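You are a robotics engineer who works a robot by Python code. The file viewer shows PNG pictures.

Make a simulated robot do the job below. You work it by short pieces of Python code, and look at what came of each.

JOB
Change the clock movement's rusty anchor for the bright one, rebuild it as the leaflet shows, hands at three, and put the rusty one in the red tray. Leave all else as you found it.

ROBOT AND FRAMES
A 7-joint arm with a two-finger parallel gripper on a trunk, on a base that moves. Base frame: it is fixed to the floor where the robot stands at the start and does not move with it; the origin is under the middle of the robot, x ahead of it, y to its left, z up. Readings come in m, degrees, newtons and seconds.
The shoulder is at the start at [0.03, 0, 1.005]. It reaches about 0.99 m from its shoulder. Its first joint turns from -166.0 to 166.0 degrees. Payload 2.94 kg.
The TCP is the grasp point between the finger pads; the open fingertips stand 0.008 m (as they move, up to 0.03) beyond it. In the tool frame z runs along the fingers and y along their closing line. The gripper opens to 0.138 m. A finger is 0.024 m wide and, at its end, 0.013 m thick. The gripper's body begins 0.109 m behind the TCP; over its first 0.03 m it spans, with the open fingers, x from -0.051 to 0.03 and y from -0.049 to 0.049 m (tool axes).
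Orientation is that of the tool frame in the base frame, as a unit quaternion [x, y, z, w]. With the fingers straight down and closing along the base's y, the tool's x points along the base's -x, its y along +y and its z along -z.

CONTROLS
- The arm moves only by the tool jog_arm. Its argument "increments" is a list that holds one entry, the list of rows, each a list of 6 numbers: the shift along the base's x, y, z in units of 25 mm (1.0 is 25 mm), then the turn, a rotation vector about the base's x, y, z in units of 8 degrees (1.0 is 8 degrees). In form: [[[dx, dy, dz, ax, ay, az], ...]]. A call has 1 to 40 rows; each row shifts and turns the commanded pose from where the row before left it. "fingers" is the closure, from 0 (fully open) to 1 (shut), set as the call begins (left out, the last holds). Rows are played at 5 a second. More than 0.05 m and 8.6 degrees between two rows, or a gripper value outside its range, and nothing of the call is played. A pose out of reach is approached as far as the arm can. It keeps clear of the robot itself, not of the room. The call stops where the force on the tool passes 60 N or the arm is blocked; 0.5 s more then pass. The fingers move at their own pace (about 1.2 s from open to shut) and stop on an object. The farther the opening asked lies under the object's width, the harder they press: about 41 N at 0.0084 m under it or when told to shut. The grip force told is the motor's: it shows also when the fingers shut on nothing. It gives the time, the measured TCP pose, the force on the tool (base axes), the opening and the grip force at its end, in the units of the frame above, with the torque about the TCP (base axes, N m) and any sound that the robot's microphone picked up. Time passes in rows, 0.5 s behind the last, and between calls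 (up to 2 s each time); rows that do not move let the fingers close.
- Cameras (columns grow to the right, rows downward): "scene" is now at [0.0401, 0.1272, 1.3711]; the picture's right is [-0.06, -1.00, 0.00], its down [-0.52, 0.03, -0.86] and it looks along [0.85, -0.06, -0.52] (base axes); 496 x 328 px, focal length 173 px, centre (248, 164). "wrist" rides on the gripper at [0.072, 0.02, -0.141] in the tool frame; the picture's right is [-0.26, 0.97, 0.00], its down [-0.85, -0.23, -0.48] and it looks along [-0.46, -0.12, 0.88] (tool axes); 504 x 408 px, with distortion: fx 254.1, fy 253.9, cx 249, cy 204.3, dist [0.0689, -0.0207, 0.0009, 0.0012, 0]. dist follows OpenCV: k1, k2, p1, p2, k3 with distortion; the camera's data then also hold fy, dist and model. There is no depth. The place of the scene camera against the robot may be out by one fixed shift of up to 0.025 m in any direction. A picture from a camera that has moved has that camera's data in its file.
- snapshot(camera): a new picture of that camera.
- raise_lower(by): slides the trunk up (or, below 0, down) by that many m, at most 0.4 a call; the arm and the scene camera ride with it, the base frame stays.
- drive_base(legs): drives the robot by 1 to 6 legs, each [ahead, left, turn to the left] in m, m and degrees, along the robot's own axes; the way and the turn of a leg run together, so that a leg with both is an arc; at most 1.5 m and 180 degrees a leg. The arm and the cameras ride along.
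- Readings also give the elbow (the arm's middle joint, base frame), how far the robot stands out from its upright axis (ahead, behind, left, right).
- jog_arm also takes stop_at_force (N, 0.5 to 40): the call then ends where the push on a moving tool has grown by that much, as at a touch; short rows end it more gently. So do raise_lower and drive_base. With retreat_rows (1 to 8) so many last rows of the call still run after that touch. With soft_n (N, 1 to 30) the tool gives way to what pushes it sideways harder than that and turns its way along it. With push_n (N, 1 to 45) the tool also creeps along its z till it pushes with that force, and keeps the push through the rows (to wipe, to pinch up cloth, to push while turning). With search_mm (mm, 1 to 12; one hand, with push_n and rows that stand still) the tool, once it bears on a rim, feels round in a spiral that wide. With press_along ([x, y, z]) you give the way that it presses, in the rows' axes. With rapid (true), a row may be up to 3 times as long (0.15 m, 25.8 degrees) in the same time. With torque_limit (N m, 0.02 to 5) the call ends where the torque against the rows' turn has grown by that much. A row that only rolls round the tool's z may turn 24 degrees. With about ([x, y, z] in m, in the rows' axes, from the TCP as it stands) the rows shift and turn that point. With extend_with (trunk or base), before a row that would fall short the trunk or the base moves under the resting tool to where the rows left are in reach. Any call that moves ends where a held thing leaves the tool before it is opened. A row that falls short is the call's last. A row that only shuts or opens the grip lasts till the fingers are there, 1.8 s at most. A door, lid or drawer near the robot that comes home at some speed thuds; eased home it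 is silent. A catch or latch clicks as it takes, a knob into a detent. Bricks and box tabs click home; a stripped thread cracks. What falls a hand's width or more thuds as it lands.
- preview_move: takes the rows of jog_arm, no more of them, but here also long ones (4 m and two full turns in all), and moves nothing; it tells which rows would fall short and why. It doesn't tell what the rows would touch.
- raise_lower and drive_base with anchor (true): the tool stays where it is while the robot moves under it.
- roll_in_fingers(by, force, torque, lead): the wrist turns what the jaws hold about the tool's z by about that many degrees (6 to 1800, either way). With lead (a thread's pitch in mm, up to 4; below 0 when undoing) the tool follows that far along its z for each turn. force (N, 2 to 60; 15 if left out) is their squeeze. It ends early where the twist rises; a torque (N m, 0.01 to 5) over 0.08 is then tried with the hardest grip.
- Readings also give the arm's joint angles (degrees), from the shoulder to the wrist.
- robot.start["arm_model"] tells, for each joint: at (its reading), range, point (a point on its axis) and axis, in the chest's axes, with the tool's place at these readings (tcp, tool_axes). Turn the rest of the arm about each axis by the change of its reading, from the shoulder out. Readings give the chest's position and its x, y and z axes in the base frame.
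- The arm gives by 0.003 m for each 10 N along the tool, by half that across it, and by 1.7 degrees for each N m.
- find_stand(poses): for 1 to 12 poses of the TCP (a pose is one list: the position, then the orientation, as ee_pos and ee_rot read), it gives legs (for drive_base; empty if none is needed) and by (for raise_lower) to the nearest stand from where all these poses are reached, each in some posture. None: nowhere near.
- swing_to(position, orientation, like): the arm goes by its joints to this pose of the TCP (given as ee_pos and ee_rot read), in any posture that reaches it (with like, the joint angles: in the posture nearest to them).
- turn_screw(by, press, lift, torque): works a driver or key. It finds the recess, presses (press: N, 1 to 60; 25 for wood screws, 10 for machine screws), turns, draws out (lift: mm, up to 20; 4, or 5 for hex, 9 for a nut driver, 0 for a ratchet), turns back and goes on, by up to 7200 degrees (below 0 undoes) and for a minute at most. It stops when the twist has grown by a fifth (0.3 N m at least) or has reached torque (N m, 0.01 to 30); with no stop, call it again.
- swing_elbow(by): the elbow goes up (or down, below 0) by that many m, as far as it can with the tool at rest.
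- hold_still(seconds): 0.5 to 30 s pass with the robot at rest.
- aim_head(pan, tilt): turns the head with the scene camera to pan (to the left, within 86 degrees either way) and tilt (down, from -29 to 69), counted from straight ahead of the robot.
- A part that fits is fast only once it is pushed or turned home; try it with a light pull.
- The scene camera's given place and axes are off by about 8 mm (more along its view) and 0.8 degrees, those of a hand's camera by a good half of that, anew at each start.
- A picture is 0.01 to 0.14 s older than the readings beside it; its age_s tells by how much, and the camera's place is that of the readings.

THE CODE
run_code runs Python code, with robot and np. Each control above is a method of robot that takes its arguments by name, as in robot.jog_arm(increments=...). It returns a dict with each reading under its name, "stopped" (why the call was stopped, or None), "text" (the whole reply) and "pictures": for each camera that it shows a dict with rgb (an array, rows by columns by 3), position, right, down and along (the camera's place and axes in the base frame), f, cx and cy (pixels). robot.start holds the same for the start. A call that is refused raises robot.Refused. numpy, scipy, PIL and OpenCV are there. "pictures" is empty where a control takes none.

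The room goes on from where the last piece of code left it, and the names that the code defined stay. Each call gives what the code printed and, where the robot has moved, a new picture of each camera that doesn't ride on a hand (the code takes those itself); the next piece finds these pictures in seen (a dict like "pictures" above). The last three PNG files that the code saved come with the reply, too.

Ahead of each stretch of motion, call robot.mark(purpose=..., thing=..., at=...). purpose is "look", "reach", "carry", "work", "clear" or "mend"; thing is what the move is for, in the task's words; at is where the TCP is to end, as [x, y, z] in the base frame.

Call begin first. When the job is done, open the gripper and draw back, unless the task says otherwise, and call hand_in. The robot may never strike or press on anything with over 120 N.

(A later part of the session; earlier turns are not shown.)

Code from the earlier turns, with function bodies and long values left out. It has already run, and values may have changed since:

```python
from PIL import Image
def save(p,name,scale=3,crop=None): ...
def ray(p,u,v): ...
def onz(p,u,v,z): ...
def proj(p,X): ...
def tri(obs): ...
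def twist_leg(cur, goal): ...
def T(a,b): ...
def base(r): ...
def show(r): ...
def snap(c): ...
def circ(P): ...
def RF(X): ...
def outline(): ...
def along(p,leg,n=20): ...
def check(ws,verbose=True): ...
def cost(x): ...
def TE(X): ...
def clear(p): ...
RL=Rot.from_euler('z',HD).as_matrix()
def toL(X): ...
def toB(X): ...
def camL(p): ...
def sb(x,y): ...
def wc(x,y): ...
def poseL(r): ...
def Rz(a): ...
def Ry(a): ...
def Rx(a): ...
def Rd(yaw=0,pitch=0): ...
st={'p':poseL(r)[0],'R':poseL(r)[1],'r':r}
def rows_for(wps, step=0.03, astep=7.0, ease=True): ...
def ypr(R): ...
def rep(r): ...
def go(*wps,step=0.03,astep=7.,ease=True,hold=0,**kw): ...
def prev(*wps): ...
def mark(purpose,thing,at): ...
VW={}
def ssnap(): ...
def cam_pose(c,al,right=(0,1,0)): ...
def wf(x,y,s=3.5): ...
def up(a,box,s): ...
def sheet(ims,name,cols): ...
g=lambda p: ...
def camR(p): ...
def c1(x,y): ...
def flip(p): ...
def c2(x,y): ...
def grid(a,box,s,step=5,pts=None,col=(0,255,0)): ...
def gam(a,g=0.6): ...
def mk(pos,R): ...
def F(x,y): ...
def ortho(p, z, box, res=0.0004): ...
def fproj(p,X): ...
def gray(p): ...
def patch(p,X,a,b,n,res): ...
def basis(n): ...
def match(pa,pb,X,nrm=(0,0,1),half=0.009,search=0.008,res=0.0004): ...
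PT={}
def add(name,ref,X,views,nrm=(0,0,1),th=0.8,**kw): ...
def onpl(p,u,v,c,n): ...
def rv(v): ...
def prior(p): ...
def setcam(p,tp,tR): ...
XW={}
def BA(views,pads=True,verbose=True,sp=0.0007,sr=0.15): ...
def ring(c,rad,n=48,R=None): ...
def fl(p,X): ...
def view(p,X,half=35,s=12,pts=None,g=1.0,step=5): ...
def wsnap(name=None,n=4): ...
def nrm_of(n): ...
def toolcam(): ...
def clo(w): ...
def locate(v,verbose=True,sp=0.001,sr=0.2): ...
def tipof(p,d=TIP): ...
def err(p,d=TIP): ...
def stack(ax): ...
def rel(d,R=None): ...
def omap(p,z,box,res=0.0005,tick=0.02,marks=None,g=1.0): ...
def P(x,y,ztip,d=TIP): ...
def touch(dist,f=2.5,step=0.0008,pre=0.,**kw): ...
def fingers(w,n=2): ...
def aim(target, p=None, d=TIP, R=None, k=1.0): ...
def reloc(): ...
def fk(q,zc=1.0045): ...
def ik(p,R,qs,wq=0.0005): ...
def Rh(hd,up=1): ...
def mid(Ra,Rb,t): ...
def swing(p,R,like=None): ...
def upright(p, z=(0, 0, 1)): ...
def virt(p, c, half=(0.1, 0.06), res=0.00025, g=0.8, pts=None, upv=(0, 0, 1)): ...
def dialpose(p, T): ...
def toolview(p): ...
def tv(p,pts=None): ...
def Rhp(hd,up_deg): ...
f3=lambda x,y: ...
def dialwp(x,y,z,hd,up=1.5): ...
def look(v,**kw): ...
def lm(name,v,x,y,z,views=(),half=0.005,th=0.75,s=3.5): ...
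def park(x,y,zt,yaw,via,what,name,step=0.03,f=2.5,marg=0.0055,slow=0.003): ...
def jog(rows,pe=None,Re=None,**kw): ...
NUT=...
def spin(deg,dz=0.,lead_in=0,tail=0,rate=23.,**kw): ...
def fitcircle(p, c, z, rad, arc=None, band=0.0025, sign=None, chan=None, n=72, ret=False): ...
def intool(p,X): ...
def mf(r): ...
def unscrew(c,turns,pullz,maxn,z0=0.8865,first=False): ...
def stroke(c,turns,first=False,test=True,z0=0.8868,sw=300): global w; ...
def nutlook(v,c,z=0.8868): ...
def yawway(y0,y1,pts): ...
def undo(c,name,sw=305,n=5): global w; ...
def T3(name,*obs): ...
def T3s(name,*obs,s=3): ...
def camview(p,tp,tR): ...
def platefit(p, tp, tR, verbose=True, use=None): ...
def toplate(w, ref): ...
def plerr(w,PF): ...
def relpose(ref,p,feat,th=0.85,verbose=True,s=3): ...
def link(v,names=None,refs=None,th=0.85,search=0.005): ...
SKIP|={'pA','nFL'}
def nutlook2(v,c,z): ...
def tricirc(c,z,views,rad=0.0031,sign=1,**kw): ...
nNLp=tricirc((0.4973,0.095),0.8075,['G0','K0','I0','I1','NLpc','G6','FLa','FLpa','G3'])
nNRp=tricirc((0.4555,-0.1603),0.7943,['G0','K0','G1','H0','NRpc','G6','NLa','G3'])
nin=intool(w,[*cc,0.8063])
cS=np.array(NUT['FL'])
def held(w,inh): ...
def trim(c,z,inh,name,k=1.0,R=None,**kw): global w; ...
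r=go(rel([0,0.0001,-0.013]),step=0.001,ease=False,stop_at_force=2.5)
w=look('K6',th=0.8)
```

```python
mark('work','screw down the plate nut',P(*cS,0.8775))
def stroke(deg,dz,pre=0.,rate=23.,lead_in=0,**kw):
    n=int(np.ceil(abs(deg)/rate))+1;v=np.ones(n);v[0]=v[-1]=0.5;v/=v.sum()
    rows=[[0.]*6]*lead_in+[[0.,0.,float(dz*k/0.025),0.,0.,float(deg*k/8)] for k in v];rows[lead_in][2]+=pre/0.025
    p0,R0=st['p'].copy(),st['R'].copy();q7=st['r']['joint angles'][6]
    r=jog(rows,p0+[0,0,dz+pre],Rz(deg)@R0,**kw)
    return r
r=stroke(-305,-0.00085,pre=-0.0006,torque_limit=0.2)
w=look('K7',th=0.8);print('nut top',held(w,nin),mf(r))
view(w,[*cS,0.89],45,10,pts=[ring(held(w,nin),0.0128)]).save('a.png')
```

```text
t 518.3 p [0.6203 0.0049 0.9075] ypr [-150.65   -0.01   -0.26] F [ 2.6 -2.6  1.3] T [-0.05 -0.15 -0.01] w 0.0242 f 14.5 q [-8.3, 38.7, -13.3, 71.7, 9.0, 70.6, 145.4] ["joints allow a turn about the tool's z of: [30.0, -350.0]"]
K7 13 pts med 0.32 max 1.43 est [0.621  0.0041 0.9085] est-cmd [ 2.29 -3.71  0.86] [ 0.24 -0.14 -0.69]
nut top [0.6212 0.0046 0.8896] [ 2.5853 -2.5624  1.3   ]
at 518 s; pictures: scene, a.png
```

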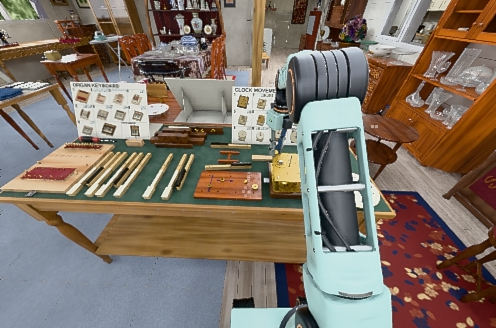

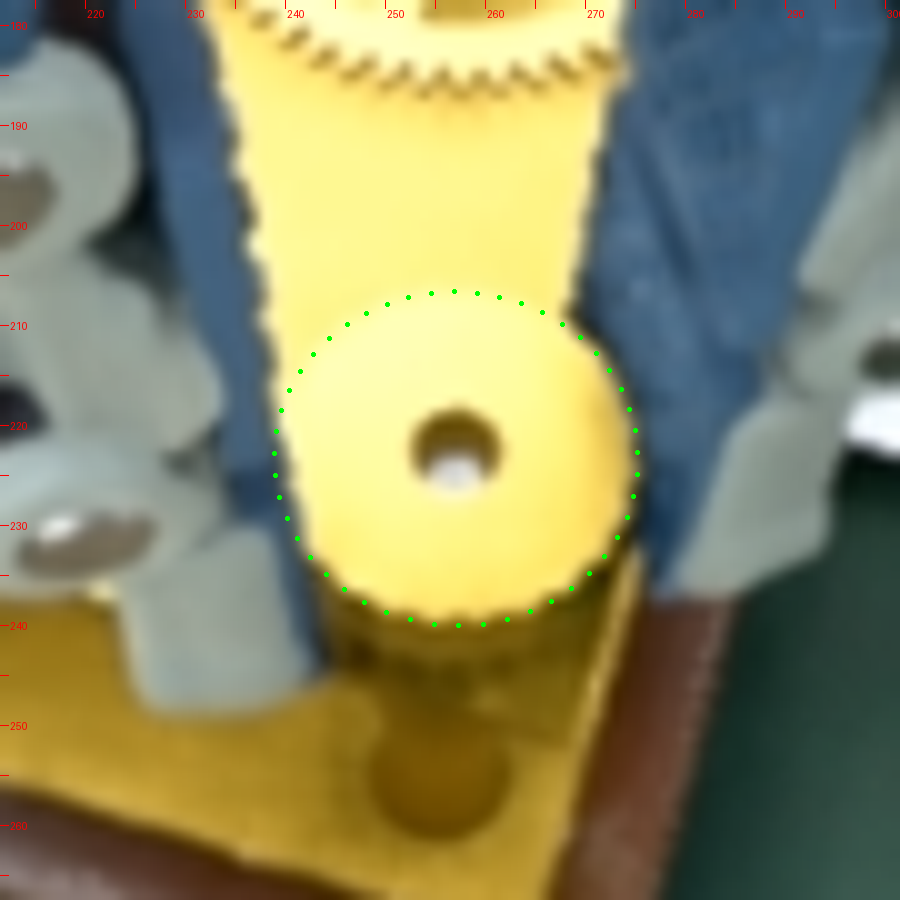

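```python
for v in ['N7','N8','FRpc','NRa','NRb','NRpc','NLa','NLb','NLpc','FLa','FLb','FLc','FLpc','G0','G1','G3','G6','G7','G9','H0','H1','H5','H6','H8','I0','I3','I4','I7','J0','J3','J4','J7','K0','K1','K3','K4','K5','K6','K7']:
    p=VW[v];print(v,np.round((p['tp']-p['cp'])*1e3,1),np.round((p['ep']-p['tp'])*1e3,1),round(ypr(p['cR'])[0]))
```

```text
N7 [-0.7 -0.1  0. ] [-0.2 -0.2  0.8] 150
N8 [-0.9 -0.1  0.4] [ 0.5 -0.3 -0.3] 150
FRpc [-1.6 -0.8 -0.1] [-0.3  0.9  1.2] 0
NRa [-0.6  1.1 -0.4] [ 1.9 -0.7  0.3] -150
NRb [-1.7 -0.2  0.1] [ 2.3 -0.2  0.1] -150
NRpc [-0.2 -0.2 -0.1] [ 0.9 -0.3  0.5] 90
NLa [-1.4 -1.1 -1.1] [2.5 0.9 0.6] -150
NLb [-1.3 -1.4 -1.3] [3.  1.  1.2] -150
NLpc [-1.  -0.8 -0.1] [ 0.9 -1.5  0.9] 90
FLa [-1.1 -0.4 -0.2] [ 1.3 -0.9  1.2] -150
FLb [ 0.5 -1.5 -0.1] [0.4 0.1 0.5] -150
FLc [-0.3 -0.7  2.9] [ 1.1 -0.9 -0.1] 155
FLpc [-1.8 -1.6 -0.1] [ 1.9 -0.7  0.6] 90
G0 [-2.3 -2.  -0.2] [ 0.7 -0.2  0.3] -3
G1 [-0.3 -1.2 -0.1] [-0.6 -0.1  0.1] -2
G3 [-1.7 -0.9  1. ] [ 0.4 -0.4 -0.6] -2
G6 [ 0.1 -2.1 -1. ] [-0.5  1.   0.3] -2
G7 [-1.  -1.7  0. ] [ 1.2 -0.9 -0.1] 0
G9 [-1.9 -1.5  0.5] [ 0.4 -0.6  0.5] 0
H0 [-0.2 -1.2 -0.9] [-0.4 -0.1 -0.1] -3
H1 [-0.7 -2.  -1.7] [-0.1  1.   0.3] -3
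H5 [-0.2 -1.8 -1.4] [-0.5  0.4  0. ] -3
H6 [-0.3 -2.7 -2.8] [0.4 1.  1.1] -15
H8 [-1.1 -1.2  0.3] [ 0.4 -0.7 -0.2] -15
I0 [-1.1 -0.4 -0.5] [ 0.8 -0.1  0.4] -2
I3 [-0.  -0.9 -1.3] [-0.6 -0.6  1.9] -3
I4 [ 1.  -2.1 -0.2] [-1.3  0.6  0.5] -3
I7 [ 0.3 -2.1  0.5] [-1.   0.6  0.7] -3
J0 [-1.  -0.8 -0.4] [ 0.8 -2.3  0.7] 0
J3 [-0.  -1.4 -0.5] [ 0.6 -1.7  0.3] 0
J4 [ 1.4 -3.2  0.5] [-1.7 -0.1  0.2] -3
J7 [-0.3 -3.2 -0.6] [-0.3 -0.1  1.9] -2
K0 [-1.2 -1.7  1.1] [ 0.6 -0.1 -0.2] -2
K1 [-0.5 -0.9 -0.7] [ 1.6 -1.5  0.6] 90
K3 [-0.6 -2.3  0.2] [ 1.6 -0.6 -0.2] 90
K4 [-0.3 -3.  -0.6] [ 2.9 -0.4  0.3] 155
K5 [-1.2 -3.2 -0.1] [ 3.4 -0.2  0.2] 155
K6 [ 0.7 -3.  -0. ] [ 2.2 -0.3  0.2] 155
K7 [ 1.6 -2.9 -0.2] [ 0.7 -0.8  1. ] -150
at 518 s; pictures: none, as the robot has not moved
```

```python
st['p']=st['p']+[0,-0.0022,0]
def back(deg=305,d=(0,0,0)):
    n=int(np.ceil(abs(deg)/23.))+1;v=np.ones(n);v[0]=v[-1]=0.5;v/=v.sum();dB=RL@np.array(d,float)/0.025
    rows=[[0.]*6]+[[*[float(x) for x in dB*k],0.,0.,float(deg*k/8)] for k in v]
    return jog(rows,st['p']+d,Rz(deg)@st['R'],fingers=clo(0.034))
tot=305
for k in range(3):
    r=back(305,(0.0003,-0.0003,0.0006) if k==0 else (0,0,0))
    r=stroke(-305,-0.00085,lead_in=1,fingers=clo(0.019),torque_limit=0.15)
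    if r['stopped']: break
    tot+=305
    assert np.linalg.norm(r['contact_force'])<9
w=look('K8',th=0.8);print(tot,'tip',tipof(w),mf(r))
view(w,[*cS,0.887],45,10,pts=[ring([*cS,0.8868],0.0128),ring([*cS,0.8868],0.0031,16)]).save('a.png')
```

```text
t 522.1 p [0.62   0.0053 0.9066] ypr [154.98  -0.01  -0.23] F [ 0.1 -1.2  0.5] T [-0.04  0.02 -0.02] w 0.0344 f 0.0 q [27.4, 46.8, 50.2, 72.2, -35.0, 76.2, -133.6] ["joints allow a turn about the tool's z of: [340.0, -50.0]"]
t 526.1 p [0.6195 0.0033 0.9052] ypr [-149.98   -0.16   -0.04] F [ 3.1 -1.4 -0.6] T [-0.06 -0.11  0.03] w 0.0238 f 20.6 q [-8.1, 38.7, -13.0, 71.8, 8.8, 70.4, 145.0] ["joints allow a turn about the tool's z of: [30.0, -350.0]"]
t 530.0 p [0.6181 0.0039 0.906 ] ypr [155.44  -0.59  -0.44] F [ 0.4 -0.2 -0.7] T [ 0.01 -0.04 -0.03] w 0.0343 f 0.1 q [27.8, 46.7, 50.6, 72.7, -35.4, 75.7, -133.8] ["joints allow a turn about the tool's z of: [340.0, -50.0]"]
t 534.2 p [0.6207 0.0046 0.9052] ypr [-150.39   -0.41   -0.03] F [ 3.7 -0.2  0.3] T [-0.03 -0.13  0.03] w 0.0242 f 19.0 q [-7.2, 38.6, -11.5, 72.2, 7.9, 69.7, 145.8] ["joints allow a turn about the tool's z of: [30.0, -350.0]"]
t 538.1 p [0.6189 0.0046 0.9046] ypr [155.44  -0.25  -0.45] F [ 0.2  0.1 -0.4] T [-0.   -0.01  0.  ] w 0.0342 f 0.1 q [27.8, 46.9, 50.7, 72.7, -35.5, 75.7, -133.7] ["joints allow a turn about the tool's z of: [340.0, -50.0]"]
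t 542.0 p [0.6211 0.0036 0.9032] ypr [-150.49   -0.41   -0.03] F [ 3.6  0.1 -1. ] T [ 0.01 -0.1   0.05] w 0.0238 f 20.3 q [-7.4, 38.5, -11.7, 72.3, 8.0, 69.6, 145.9] ["joints allow a turn about the tool's z of: [30.0, -350.0]"]
K8 10 pts med 0.25 max 1.33 est [0.6216 0.0046 0.9042] est-cmd [ 2.64 -0.7  -1.52] [ 0.23 -0.4  -0.62]
1220 tip [0.6218 0.0047 0.8762] [ 3.5837  0.0839 -1.    ]
at 542 s; pictures: scene, a.png
```

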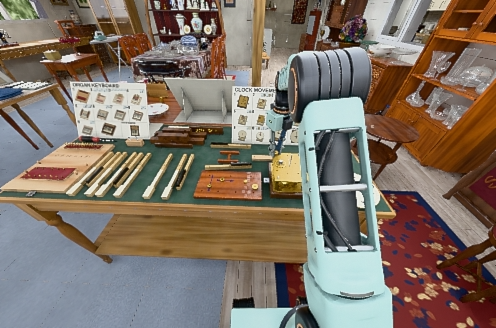

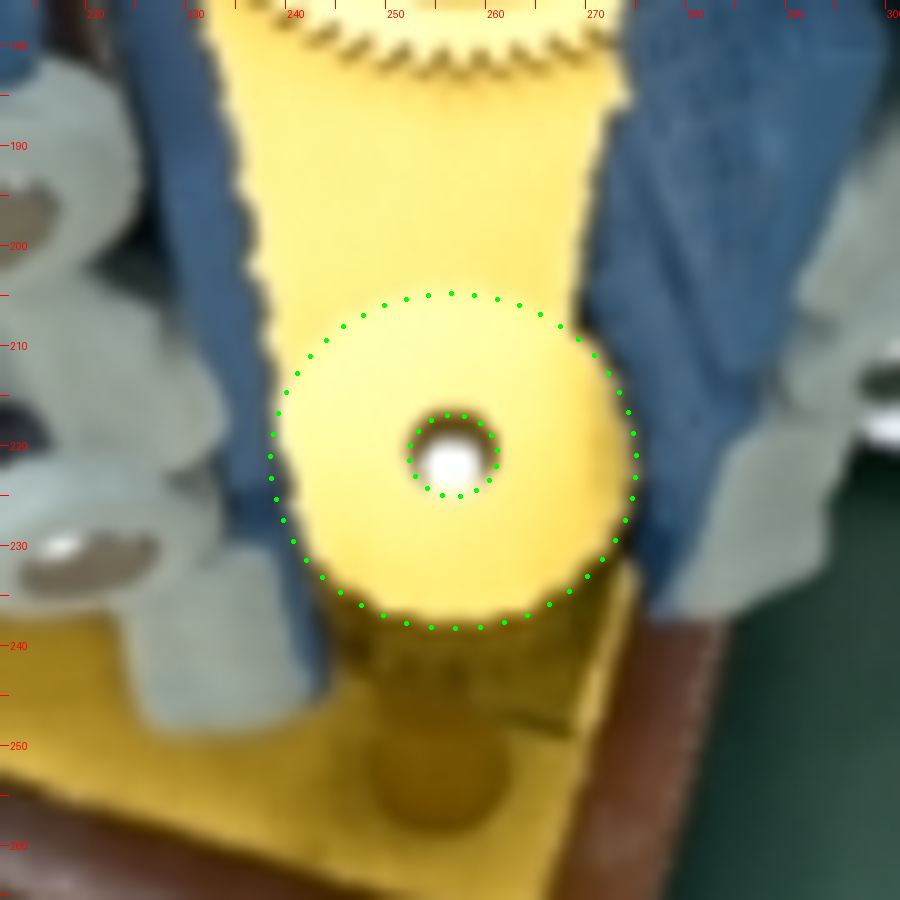

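```python
r=back(305,(0.0004,0,0.001))
r=stroke(-305,-0.0005,rate=8.5,lead_in=2,fingers=clo(0.0175),torque_limit=0.25)
print(r['text'])
w=look('K9',th=0.8);print('tip',tipof(w),mf(r))
sheet([view(VW[v],[*cS,0.887],45,9,pts=[ring([*cS,0.8868],0.0128),ring([*cS,0.8868],0.0031,16)]) for v in ['K9','FLb']],'a.png',2)
```

```text
t 545.9 p [0.6182 0.0061 0.9054] ypr [154.98  -0.13  -0.34] F [-0.4  0.5 -0.5] T [0.05 0.01 0.  ] w 0.0342 f 0.0 q [27.6, 46.8, 50.3, 72.6, -35.2, 75.8, -133.5] ["joints allow a turn about the tool's z of: [340.0, -50.0]"]
t 555.0 p [0.62   0.0044 0.9033] ypr [-82.19  -0.     0.  ] F [-0.4  1.6 -0.8] T [ 0.01 -0.   -0.17] w 0.0242 f 23.4 q [0.0, 38.5, 0.6, 71.6, -0.4, 69.9, 82.8] ["joints allow a turn about the tool's z of: [100.0, -280.0]", 'stopped in row 31: the torque grew by the amount asked; the commanded pose is now the measured one']
time: 555.0
ee_pos: [1.2204, -0.0509, 0.9033]
ee_rot: [0.893, -0.449, 0.0, 0.0]
contact_force: [1.1, -1.2, -0.8]
torque: [-0.01, 0.0, -0.17]
grip_width: 0.0242
finger_force: 23.4
joint angles: [0.0, 38.5, 0.6, 71.6, -0.4, 69.9, 82.8]
elbow: [1.5121, 0.1146, 1.2596]
joints allow a turn about the tool's z of: [100.0, -280.0]
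trunk travel left (down, up): [-0.223, 0.23]
robot x, y, heading: [1.761, 0.2516, -151.3]
stands out: [0.673, 0.283, 0.283, 0.283]
chest position: [1.7622, 0.2526, 1.0033]
chest axes: [[-0.8761, -0.4822, -0.0001], [0.4822, -0.8761, 0.0], [0.0, -0.0001, 1.0]]
head pan, tilt: [0.1, 42.1]
stops so far: 2
stopped in row 31: the torque grew by the amount asked; the commanded pose is now the measured one
K9 9 pts med 0.38 max 0.88 est [0.6223 0.0048 0.9036] est-cmd [2.28 0.33 0.26] [-0.08  0.09 -0.09]
tip [0.6223 0.0047 0.8756] [-0.3858  1.5815 -0.8   ]
at 555 s; pictures: scene, a.png
```

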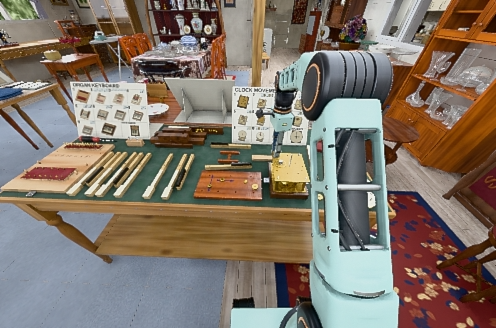

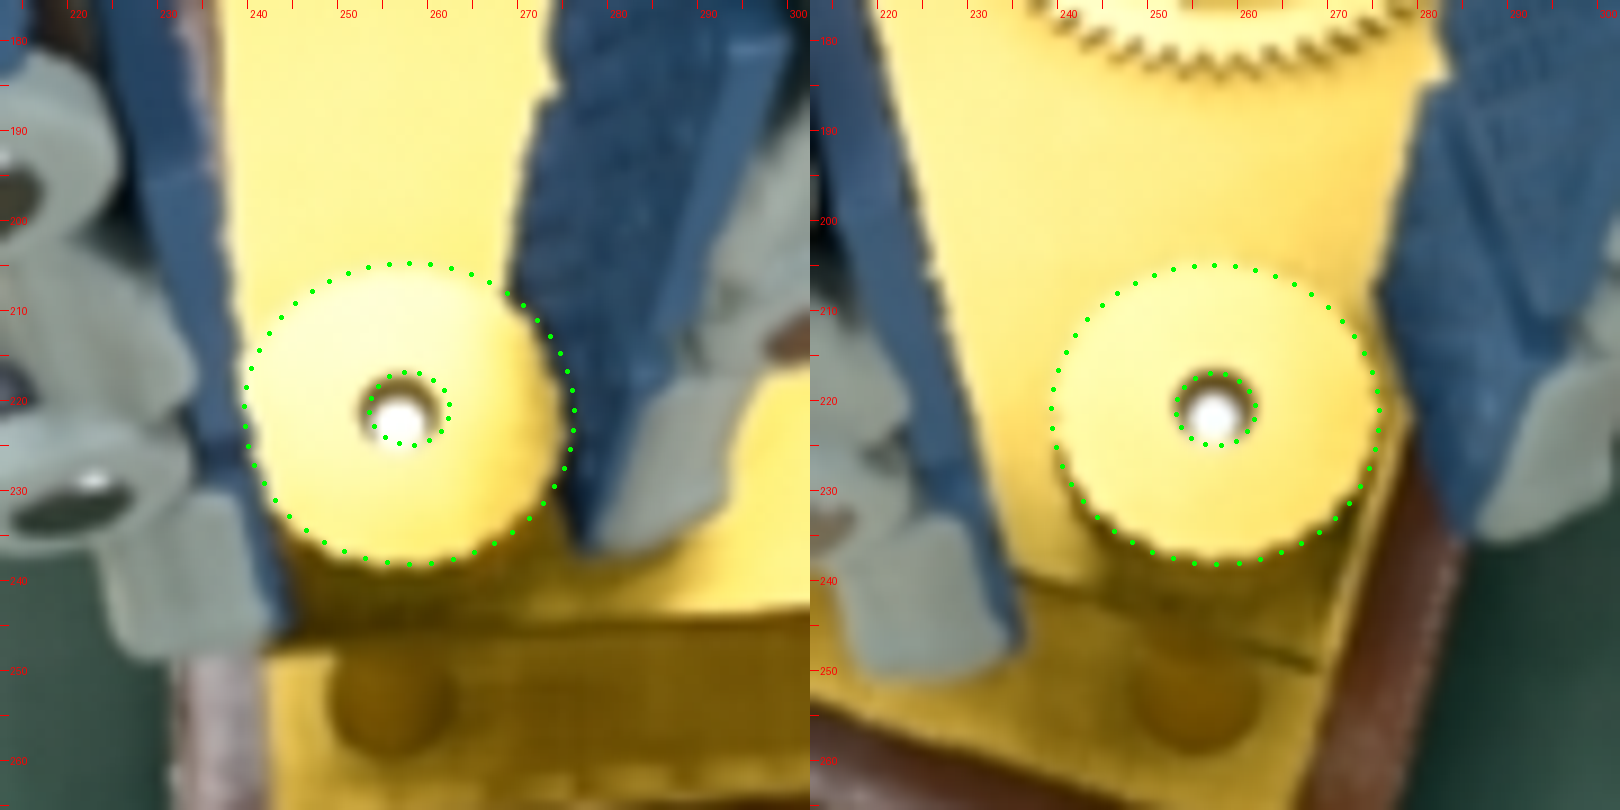

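```python
def nip(goal=0.27,step=2.5,nmax=6):
    for k in range(nmax):
        r=jog([[0,0,0,0,0,-step/8]],st['p'],Rz(-step)@st['R'])
        if r['torque'][2]>goal: break
    return r
r=nip(nmax=4)
```

```text
t 555.4 p [0.6199 0.0045 0.9033] ypr [-83.57   0.05   0.15] F [ 1.9 -0.5  0. ] T [0.01 0.   0.24] w 0.0242 f 23.5 q [-0.2, 38.4, 0.3, 71.8, -0.2, 69.7, 84.0] ["joints allow a turn about the tool's z of: [100.0, -280.0]"]
t 555.8 p [0.6199 0.0045 0.9032] ypr [-86.03   0.05   0.16] F [ 3.5 -0.8  0.7] T [ 0.   -0.01  0.24] w 0.0242 f 23.6 q [-0.5, 38.3, -0.3, 71.8, 0.2, 69.7, 86.4] ["joints allow a turn about the tool's z of: [100.0, -290.0]"]
t 556.2 p [0.6199 0.0045 0.9032] ypr [-88.8    0.04   0.16] F [ 3.3 -1.2 -0.6] T [0.02 0.01 0.3 ] w 0.0242 f 23.4 q [-0.9, 38.3, -0.9, 71.9, 0.6, 69.6, 88.7] ["joints allow a turn about the tool's z of: [100.0, -290.0]"]
at 556 s; pictures: scene
```

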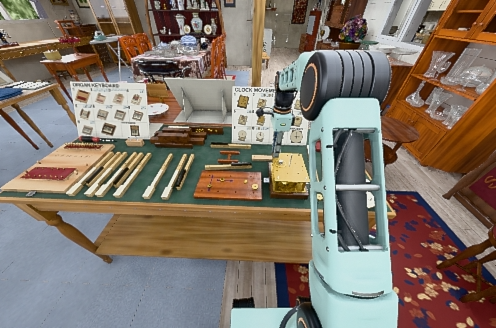

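```python
SKIP|={'nNR'}
def release_up(what,h=0.022,wid=0.035):
    mark('clear',what,st['p']+[0,0,h])
    rows=[[0.]*6]+[[0,0,h*k/0.025,0,0,0] for k in (0.2,0.4,0.4)]
    return jog(rows,st['p']+[0,0,h],st['R'],fingers=clo(wid))
r=release_up('plate nut')
w=look('K10',th=0.8)
c=nNRp[:2];mark('reach','plate nut',P(*c,0.785))
r=go((P(0.615,-0.003,0.935),Rd(-72)),(P(0.595,-0.03,0.96),Rd(-45)),(P(0.53,-0.10,0.958),Rd(10)),(P(0.468,-0.152,0.905),Rd(60)),(P(*c,0.85)+[-0.001,0.001,0],Rd(86)),(P(*c,0.825)+[-0.001,0.001,0],Rd(90)),(P(*c,0.803)+[-0.001,0.001,0],Rd(90)),step=0.032,astep=8.2,hold=1)
w,cc=nutlook2('K11',c,0.7941)
sheet([view(VW['K10'],[*cS,0.887],45,9),view(w,[*c,0.794],45,9,pts=[ring([*cc,0.7941],0.0128),ring([*cc,0.7941],0.0031,16)])],'a.png',2)
```

```text
t 557.6 p [0.6201 0.0041 0.9258] ypr [-89.31  -0.06   0.1 ] F [ 1.  -0.2  0.1] T [-0.   -0.01  0.04] w 0.0354 f 0.1 q [-1.0, 37.4, -1.1, 69.8, 0.7, 72.7, 89.3] ["joints allow a turn about the tool's z of: [90.0, -290.0]"]
K10 10 pts med 0.31 max 0.87 est [0.6219 0.0049 0.9263] est-cmd [1.83 0.48 0.99] [-0.09 -0.02  0.25]
t 563.1 p [ 0.4534 -0.1602  0.8317] ypr [90.27  0.2   0.12] F [ 0.2 -0.9 -0.6] T [0.   0.01 0.02] w 0.0354 f 0.1 q [41.6, 25.9, 25.6, 109.4, -14.5, 48.0, -98.8] ["joints allow a turn about the tool's z of: [330.0, -110.0]"]
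K11 4 pts med 0.07 max 0.17 est [ 0.4552 -0.1603  0.8331] est-cmd [ 0.99 -1.04  2.06] [ 0.19 -0.06  0.27]
   nut [ 0.4549 -0.1603] 0.01264 0.09 hole [ 0.455  -0.1602] 0.00317 in tool [ 0.1158  0.3167 38.9627] tip [ 0.4553 -0.1602  0.8051]
at 563 s; pictures: scene, a.png
```

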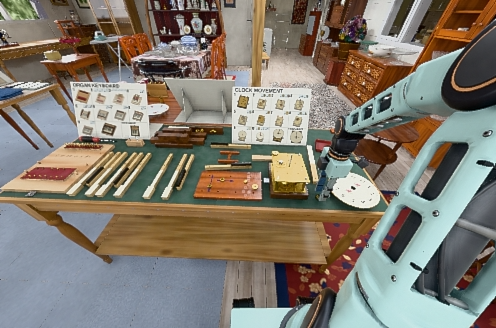

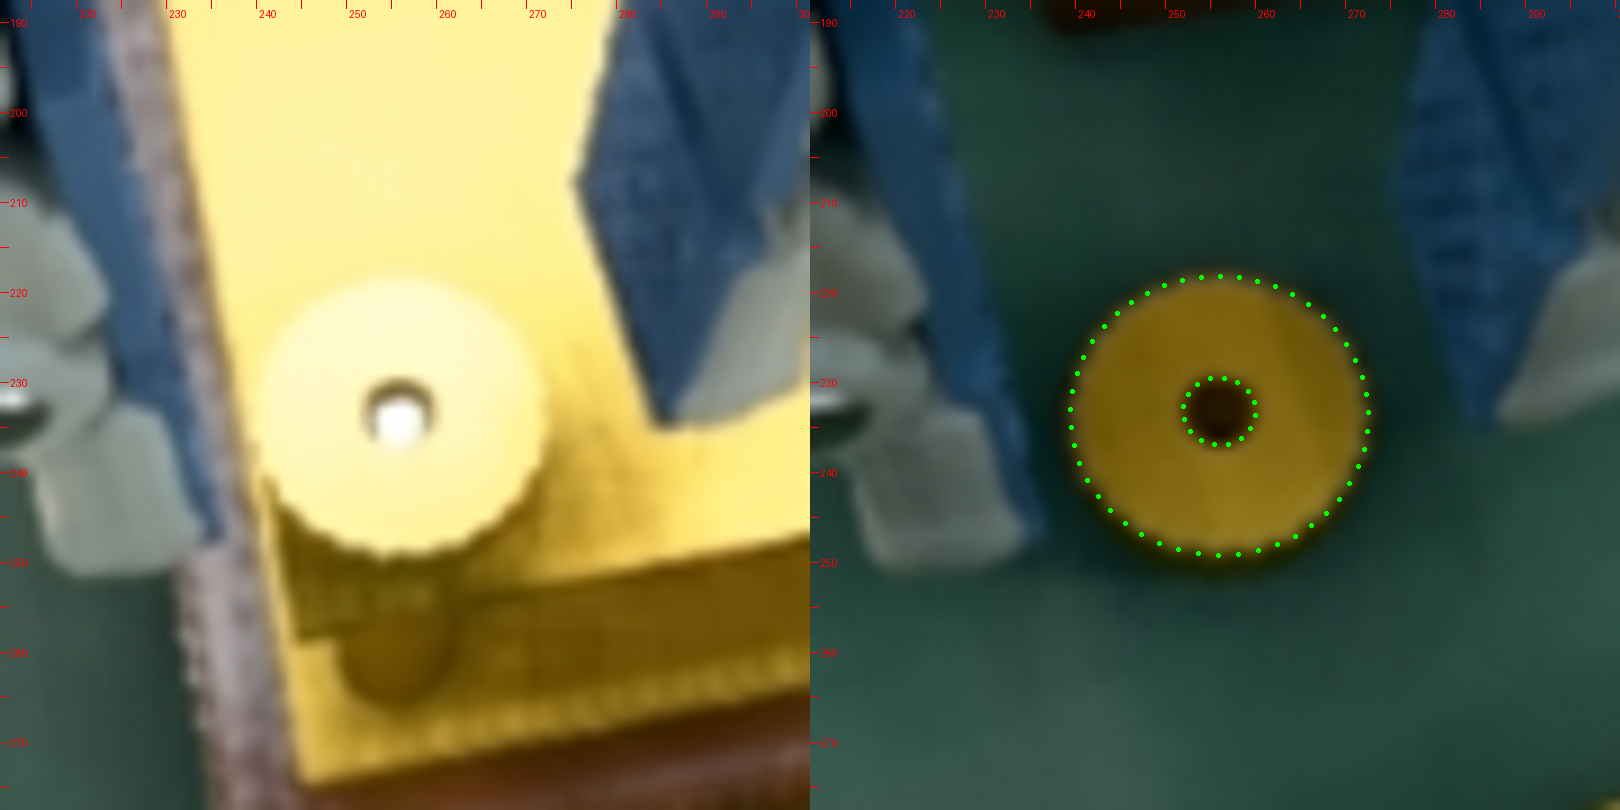

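```python
def takenut(cc,z,name):
    global w
    i=intool(w,[*cc,z]);d=w['eR']@(i-[0,0,0.019])
    r=go(rel(d*[1,1,0.6]),rel(d),step=0.006,hold=1,stop_at_force=4);assert not r['stopped']
    w,cc=nutlook2(name+'a',cc,z);i=intool(w,[*cc,z])
    if np.hypot(*i[:2])>0.0009: r=go(rel(w['eR']@[i[0]*0.8,i[1]*0.8,0]),ease=False)
    r=fingers(0.0195,2)
    w,cc=nutlook2(name+'b',cc,z);return intool(w,[*cc,z])
nin=takenut(cc,0.7941,'K12')
cS=np.array(NUT['NR']);mark('carry','plate nut',P(*cS,0.881));o=np.array([-0.0015,0.001,0])
r=go(rel([0,0,0.02]),(P(0.456,-0.158,0.865),Rd(100)),(P(0.459,-0.148,0.90),Rd(118)),(P(0.468,-0.112,0.912),Rd(142)),(P(*cS,0.904)+o,Rd(155)),(P(*cS,0.893)+o,Rd(155)),step=0.022,astep=8,hold=1)
w=look('K13',th=0.8);print('nut at',held(w,nin),cS)
```

```text
t 564.8 p [ 0.4542 -0.1604  0.8109] ypr [90.27  0.2   0.12] F [-0.6 -0.2 -0.8] T [-0.   -0.02 -0.01] w 0.0354 f 0.1 q [40.9, 27.9, 24.7, 110.4, -15.8, 45.1, -97.8] ["joints allow a turn about the tool's z of: [330.0, -110.0]"]
K12a 2 pts med 0.04 max 0.06 est [ 0.4546 -0.16    0.8127] est-cmd [ 0.69 -0.69  1.63] [ 0.08 -0.09  0.16]
   nut [ 0.4549 -0.1602] 0.0127 0.09 hole [ 0.4549 -0.1601] 0.0032 in tool [ 0.1491 -0.2356 18.5636] tip [ 0.4547 -0.1599  0.7847]
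t 565.8 p [ 0.4538 -0.1595  0.812 ] ypr [90.27  0.2   0.12] F [-0.3 -0.7  0.4] T [-0.01 -0.02  0.  ] w 0.0253 f 19.5 q [40.9, 27.8, 24.7, 110.4, -15.7, 45.2, -97.8] ['mean force: [0.0, -0.3, 0.01]', "joints allow a turn about the tool's z of: [330.0, -110.0]"]
K12b 2 pts med 0.06 max 0.07 est [ 0.4546 -0.1599  0.8134] est-cmd [ 0.63 -0.63  2.39] [ 0.09 -0.11  0.17]
   nut [ 0.4548 -0.1597] 0.01266 0.1 hole [ 0.4549 -0.1597] 0.00325 in tool [-0.188  -0.2736 19.3321] tip [ 0.4546 -0.1599  0.7854]
t 569.1 p [ 0.4714 -0.093   0.9211] ypr [155.21   0.     0.11] F [-0.7  1.  -0.2] T [ 0.01 -0.03 -0.01] w 0.0253 f 20.5 q [45.7, 20.2, 41.4, 104.2, -15.2, 61.2, -154.1] ["joints allow a turn about the tool's z of: [340.0, -60.0]"]
K13 10 pts med 0.42 max 0.55 est [ 0.4734 -0.0938  0.921 ] est-cmd [ 1.7  -2.32 -0.01] [0.13 0.01 0.34]
nut at [ 0.4733 -0.0935  0.9017] [ 0.4732 -0.0925]
at 569 s; pictures: scene
```

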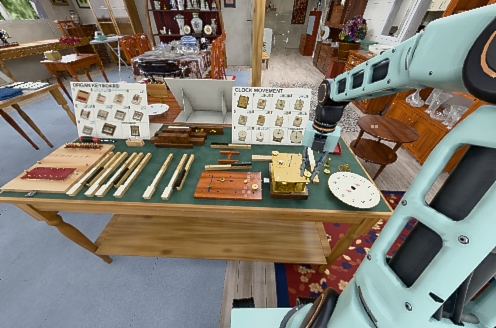

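```python
def seatnut(cS,nin,name):
    global w
    e=trim(cS,0.8998,nin,name+'a',k=0.85,stop_at_force=3)
    if np.hypot(*e[:2])>0.0005: e=trim(cS,0.8990,nin,name+'a',k=0.7,stop_at_force=3)
    assert np.hypot(*e[:2])<0.0007
    r=go(rel([-e[0]*0.5,-e[1]*0.5,-0.001]),rel([-e[0]*0.5,-e[1]*0.5,-0.0125]),step=0.001,ease=False,stop_at_force=2.5)
    w=look(name+'b',th=0.8);h=held(w,nin);print('nut top',h);return h
h=seatnut(cS,nin,'K14')
view(w,[*cS,0.89],45,10,pts=[ring(held(w,nin),0.0128)]).save('a.png')
```

```text
t 569.6 p [ 0.4728 -0.0916  0.9191] ypr [155.21   0.     0.11] F [ 0.3  0.1 -0.4] T [ 0.03 -0.01 -0.04] w 0.0253 f 19.9 q [45.6, 20.3, 41.3, 104.4, -15.3, 61.0, -153.8] ["joints allow a turn about the tool's z of: [340.0, -60.0]"]
K14a 10 pts med 0.38 max 0.52 est [ 0.4736 -0.0929  0.9195] est-cmd [ 1.98 -2.2   0.41] [ 0.09 -0.    0.31]
   off [ 0.3  -0.04  0.41]
t 572.7 p [ 0.4714 -0.0918  0.9102] ypr [155.21   0.     0.11] F [-0.2 -0.1  0.6] T [ 0.    0.   -0.06] w 0.0253 f 19.5 q [45.3, 21.0, 40.9, 105.3, -15.9, 59.5, -153.3] ["joints allow a turn about the tool's z of: [350.0, -60.0]", "stopped in row 13: the force on the tool changed by as much as was asked; the commanded pose now lies on the row's line, as far along as the tool got"]
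K14b 11 pts med 0.35 max 0.74 est [ 0.4731 -0.0932  0.9096] est-cmd [ 1.64 -2.52 -0.63] [0.1  0.1  0.17]
nut top [ 0.473  -0.0928  0.8902]
at 573 s; pictures: scene, a.png
```

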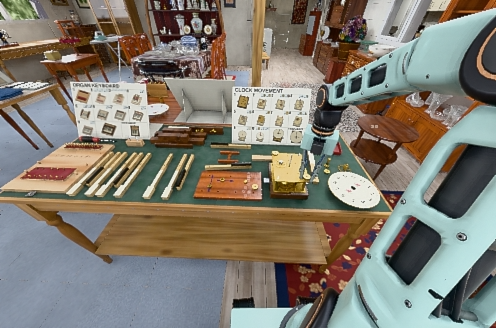

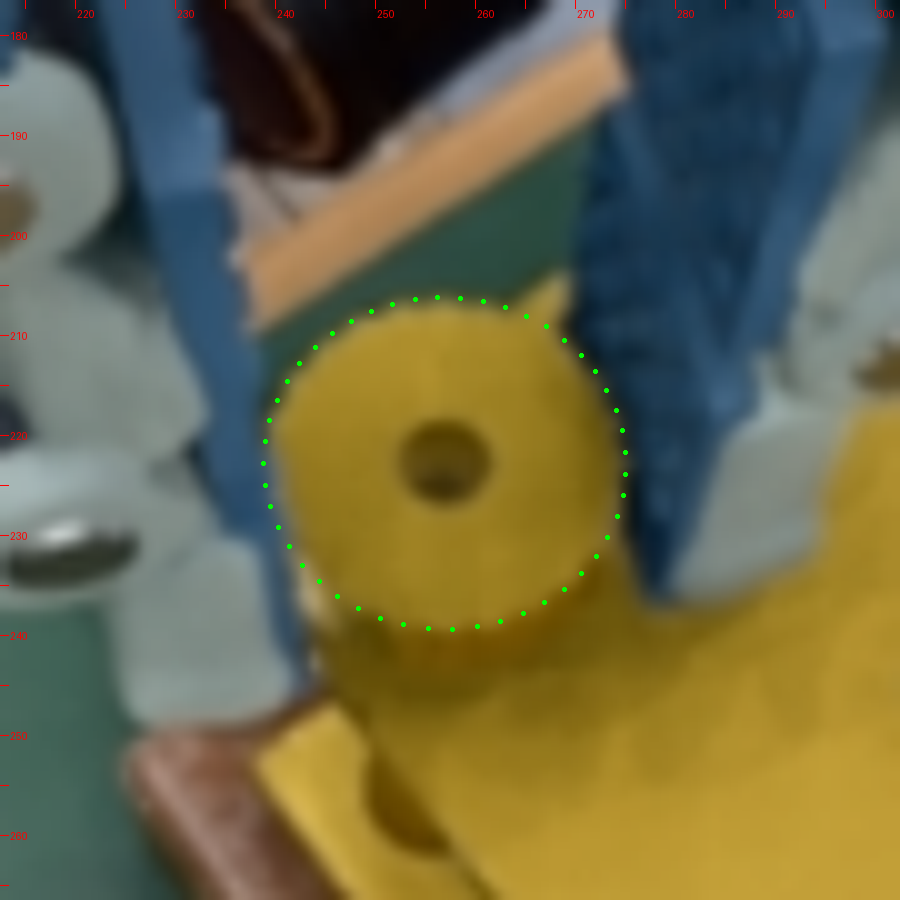

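```python
def screw(cS,name):
    global w
    mark('work','screw down the plate nut',P(*cS,0.8775))
    r=stroke(-305,-0.00085,pre=-0.0006,torque_limit=0.2)
    assert not r['stopped'] and np.linalg.norm(r['contact_force'])<9
    for k in range(3):
        f=mf(r);d=np.array([*(f[:2]*0.00008),0.0008 if k==0 else 0.0003])
        r=back(305,d)
        r=stroke(-305,-0.00085,lead_in=1,fingers=clo(0.019),torque_limit=0.15)
        if r['stopped']: print('early stop',k);return r
        assert np.linalg.norm(r['contact_force'])<9
    r=back(305,(0,0,0.0003))
    a=[11.5]+[23]*7+[17,11,6]+[3]*25
    rows=[[0.]*6]*2+[[0.,0.,-x/360*0.001/0.025,0.,0.,-x/8] for x in a]
    r=jog(rows,st['p']+[0,0,-sum(a)/360*0.001],Rz(-sum(a))@st['R'],fingers=clo(0.0175),torque_limit=0.3)
    w=look(name,th=0.8);print('tip',tipof(w))
    return r
r=screw(cS,'K15')
sheet([view(VW[v],[*cS,0.887],45,9,pts=[ring([*cS,0.8868],0.0128),ring([*cS,0.8868],0.0031,16)]) for v in ['K15','NRb']],'a.png',2)
```

```text
t 576.0 p [ 0.4712 -0.0927  0.9088] ypr [-149.57    0.11    0.2 ] F [ 1.2 -1.6  2.2] T [ 0.02 -0.    0.04] w 0.0242 f 15.7 q [2.8, 17.1, -10.6, 105.4, 3.3, 57.7, 134.9] ["joints allow a turn about the tool's z of: [40.0, -360.0]"]
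t 579.8 p [ 0.4719 -0.0908  0.9084] ypr [155.79  -0.22   0.24] F [ 0.  -0.1  0.9] T [ 0.02  0.02 -0.01] w 0.0344 f 0.2 q [44.0, 20.7, 39.5, 105.5, -15.4, 59.1, -154.1] ["joints allow a turn about the tool's z of: [350.0, -60.0]"]
t 583.8 p [ 0.4691 -0.0932  0.9076] ypr [-149.72    0.21    0.14] F [-2.5 -4.1  0.1] T [-0.01  0.04  0.03] w 0.0239 f 19.4 q [1.3, 17.3, -12.4, 105.4, 3.9, 57.7, 134.4] ["joints allow a turn about the tool's z of: [40.0, -360.0]"]
t 588.0 p [ 0.471  -0.0914  0.9089] ypr [155.67   0.12   0.22] F [ 0.3 -1.8  0.2] T [0.01 0.   0.02] w 0.0342 f 0.0 q [42.5, 20.4, 37.5, 105.5, -14.5, 59.0, -154.7] ["joints allow a turn about the tool's z of: [350.0, -60.0]"]
t 592.1 p [ 0.4708 -0.0929  0.905 ] ypr [-149.88   -0.      0.  ] F [ 1.8 -2.7  0.8] T [-0.02  0.05  0.05] w 0.0242 f 19.3 q [0.7, 17.5, -13.3, 105.5, 4.7, 57.5, 134.1] ["joints allow a turn about the tool's z of: [40.0, -360.0]"]
t 596.0 p [ 0.4709 -0.0918  0.906 ] ypr [155.56  -0.11   0.23] F [0.5 0.9 0. ] T [0.01 0.03 0.  ] w 0.0346 f 0.1 q [41.9, 20.3, 36.7, 105.7, -14.3, 58.6, -155.0] ["joints allow a turn about the tool's z of: [350.0, -60.0]"]
t 600.0 p [ 0.4736 -0.0926  0.9055] ypr [-149.72   -0.16   -0.04] F [ 2.6 -1.8  3.2] T [ 0.04 -0.    0.03] w 0.024 f 19.8 q [0.0, 17.6, -14.1, 105.6, 5.1, 57.3, 133.7] ["joints allow a turn about the tool's z of: [40.0, -360.0]"]
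t 603.8 p [ 0.4715 -0.0922  0.9057] ypr [155.67   0.12   0.22] F [-0.1  0.7 -0.5] T [ 0.04 -0.02  0.01] w 0.0343 f 0.0 q [43.0, 20.9, 38.3, 105.5, -15.3, 58.9, -154.2] ["joints allow a turn about the tool's z of: [350.0, -60.0]"]
t 613.2 p [ 0.4711 -0.0926  0.9036] ypr [-100.09    0.19    0.13] F [ 0.1 -0.9 -0.2] T [ 0.04 -0.02 -0.13] w 0.024 f 23.9 q [5.4, 17.5, -7.5, 105.7, 2.5, 56.9, 86.2] ["joints allow a turn about the tool's z of: [90.0, -310.0]", 'stopped in row 31: the torque grew by the amount asked; the commanded pose is now the measured one']
K15 11 pts med 0.35 max 0.88 est [ 0.4734 -0.0921  0.9036] est-cmd [ 2.3   0.55 -0.04] [-0.03  0.11 -0.1 ]
tip [ 0.4734 -0.0922  0.8756]
at 613 s; pictures: scene, a.png
```

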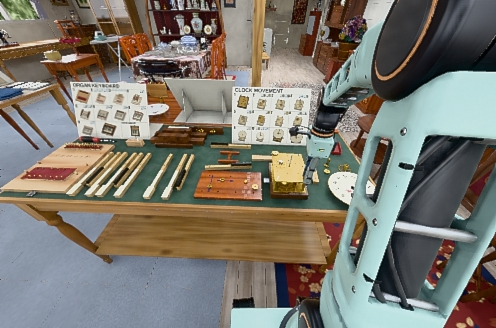

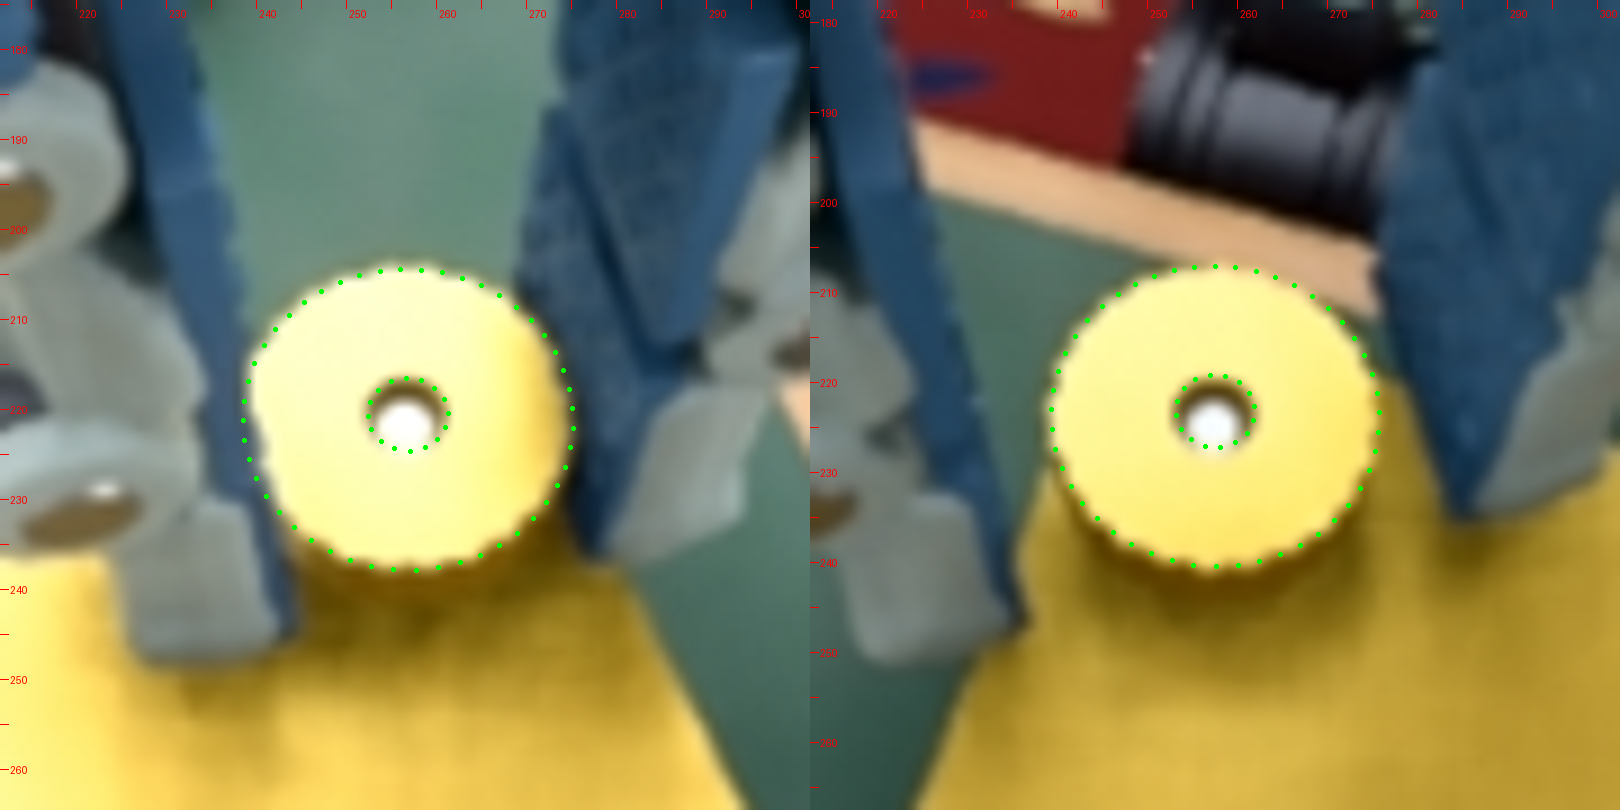

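```python
SKIP|={'nNL'}
r=release_up('plate nut')
c=nNLp[:2];mark('reach','plate nut',P(*c,0.7975));o=np.array([-0.0015,0.0012,0])
r=go((P(0.472,-0.075,0.918),Rd(-80)),(P(0.472,-0.02,0.925),Rd(-25)),(P(0.482,0.055,0.915),Rd(30)),(P(0.494,0.09,0.875),Rd(70)),(P(*c,0.84)+o,Rd(90)),(P(*c,0.816)+o,Rd(90)),step=0.032,astep=8.2,hold=1)
w,cc=nutlook2('K16',c,0.8065)
nin=takenut(cc,0.8065,'K17')
cS=np.array(NUT['NL']);mark('carry','plate nut',P(*cS,0.881));o=np.array([-0.002,0.0025,0])
r=go(rel([0,0,0.02]),(P(0.495,0.09,0.87),Rd(102)),(P(0.49,0.07,0.902),Rd(120)),(P(0.48,0.03,0.912),Rd(143)),(P(*cS,0.904)+o,Rd(155)),(P(*cS,0.893)+o,Rd(155)),step=0.022,astep=8,hold=1)
w=look('K18',th=0.8);print('nut at',held(w,nin),cS)
view(w,held(w,nin),60,8,pts=[ring(held(w,nin),0.0128)]).save('a.png')
```

```text
t 614.7 p [ 0.4725 -0.0912  0.9262] ypr [-99.58   0.28   0.2 ] F [ 0.1 -0.7 -1.1] T [-0.01 -0.   -0.03] w 0.0352 f 0.2 q [5.3, 15.8, -7.6, 103.9, 2.2, 60.4, 85.9] ["joints allow a turn about the tool's z of: [90.0, -270.0]"]
t 620.4 p [0.4953 0.0973 0.8448] ypr [90.27 -0.21  0.14] F [-0.7  0.6  0.4] T [-0.01 -0.    0.01] w 0.0352 f 0.2 q [6.8, 27.4, 23.5, 104.1, -13.8, 51.5, -67.2] ["joints allow a turn about the tool's z of: [300.0, -140.0]"]
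K16 4 pts med 0.08 max 0.89 est [0.4967 0.0961 0.8447] est-cmd [ 1.   -0.53  0.67] [-0.19  0.15  0.36]
   nut [0.4973 0.0954] 0.01264 0.08 hole [0.4973 0.0954] 0.00319 in tool [ 0.577 -0.71  38.173] tip [0.4966 0.096  0.8167]
t 622.0 p [0.4977 0.0961 0.8249] ypr [90.27 -0.21  0.14] F [0.3 0.4 0.4] T [-0.    0.04  0.  ] w 0.0352 f 0.1 q [6.3, 29.3, 22.8, 104.8, -14.8, 49.0, -66.5] ["joints allow a turn about the tool's z of: [300.0, -140.0]"]
K17a 4 pts med 0.09 max 0.13 est [0.4978 0.0951 0.8254] est-cmd [ 1.48 -0.88  0.55] [-0.15  0.08  0.32]
   nut [0.4973 0.0954] 0.01267 0.08 hole [0.4973 0.0954] 0.00323 in tool [-0.2911  0.4558 18.8741] tip [0.4978 0.0951 0.7974]
t 623.0 p [0.4977 0.0967 0.8249] ypr [90.27 -0.21  0.14] F [0.1 0.2 0.2] T [ 0.   -0.04  0.02] w 0.0238 f 16.1 q [6.3, 29.3, 22.9, 104.8, -14.8, 49.0, -66.5] ['mean force: [0.22, 0.11, 0.14]', "joints allow a turn about the tool's z of: [300.0, -140.0]"]
K17b 3 pts med 0.04 max 0.10 est [0.4978 0.0957 0.8253] est-cmd [ 1.46 -0.35  0.49] [-0.13  0.22  0.27]
   nut [0.4978 0.0951] 0.01264 0.12 hole [0.4978 0.0951] 0.0033 in tool [ 0.5638 -0.1097 18.8208] tip [0.4977 0.0956 0.7973]
t 626.1 p [0.4744 0.0126 0.9202] ypr [155.21   0.12   0.11] F [-1.2 -0.1 -0.1] T [ 0.02 -0.03 -0.05] w 0.0238 f 16.0 q [28.2, 18.3, 35.9, 105.3, -12.2, 60.3, -142.7] ["joints allow a turn about the tool's z of: [330.0, -70.0]"]
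K18 9 pts med 0.17 max 1.04 est [0.4775 0.0132 0.9209] est-cmd [ 1.51 -0.75 -0.09] [0.05 0.1  0.21]
nut at [0.478  0.013  0.9021] [0.478  0.0114]
at 626 s; pictures: scene, a.png
```

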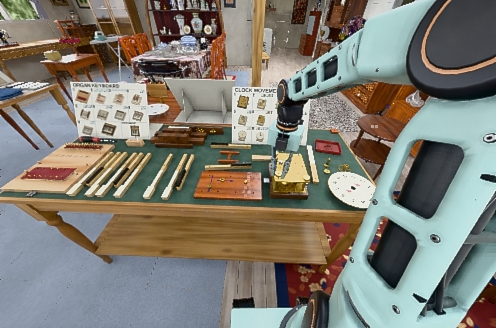

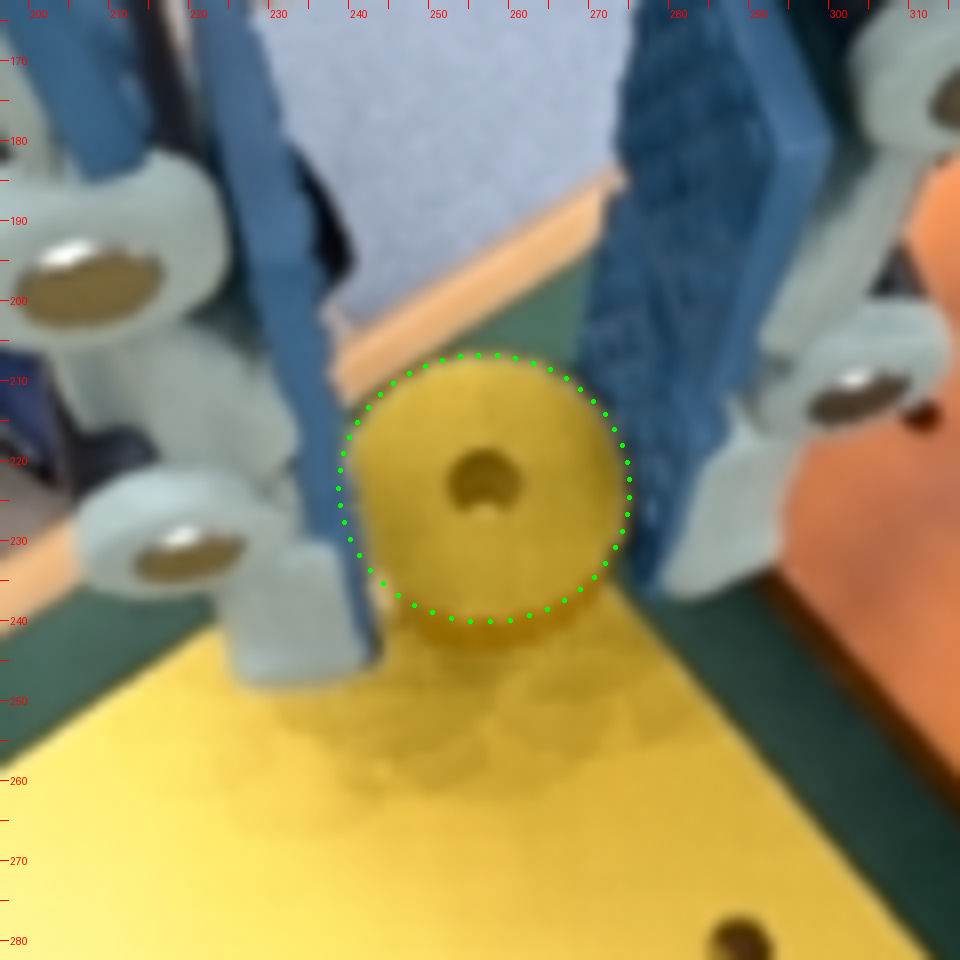

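```python
h=seatnut(cS,nin,'K19')
assert h[2]<0.8915
r=screw(cS,'K20')
sheet([view(VW[v],[*cS,0.887],45,9,pts=[ring([*cS,0.8868],0.0128),ring([*cS,0.8868],0.0031,16)]) for v in ['K20','NLb']],'a.png',2)
```

```text
t 626.8 p [0.4753 0.0133 0.9196] ypr [155.21   0.11  -0.  ] F [ 0.4 -1.2 -0.5] T [ 0.01 -0.   -0.03] w 0.0238 f 15.4 q [28.3, 18.4, 35.8, 105.5, -12.3, 60.0, -142.8] ["joints allow a turn about the tool's z of: [330.0, -70.0]"]
K19a 9 pts med 0.09 max 1.42 est [0.4775 0.0121 0.919 ] est-cmd [ 1.48 -0.44  0.24] [0.08 0.03 0.14]
   off [0.   0.56 0.33]
t 627.4 p [0.4759 0.0125 0.9169] ypr [155.21   0.11  -0.  ] F [-0.5 -0.2 -0.7] T [ 0.    0.02 -0.04] w 0.0238 f 16.2 q [28.3, 18.5, 35.8, 105.6, -12.4, 59.8, -142.7] ["joints allow a turn about the tool's z of: [330.0, -70.0]"]
K19a 9 pts med 0.10 max 1.61 est [0.4775 0.012  0.9176] est-cmd [ 1.48 -0.13  0.05] [0.09 0.06 0.13]
   off [-0.01  0.48 -0.19]
t 629.2 p [0.4765 0.0125 0.9139] ypr [155.21   0.11  -0.  ] F [0.5 0.7 0.4] T [ 0.   -0.01 -0.02] w 0.0238 f 15.8 q [28.2, 18.8, 35.6, 105.8, -12.6, 59.4, -142.6] ["joints allow a turn about the tool's z of: [330.0, -70.0]", "stopped in row 7: the force on the tool changed by as much as was asked; the commanded pose now lies on the row's line, as far along as the tool got"]
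K19b 8 pts med 0.15 max 0.67 est [0.4778 0.0117 0.9142] est-cmd [ 1.82 -0.18  0.34] [0.07 0.02 0.14]
nut top [0.4783 0.0116 0.8954]
Traceback (most recent call last):
  File "code150", line 2, in <module>
    assert h[2]<0.8915
           ^^^^^^^^^^^
AssertionError
at 629 s; pictures: scene
```

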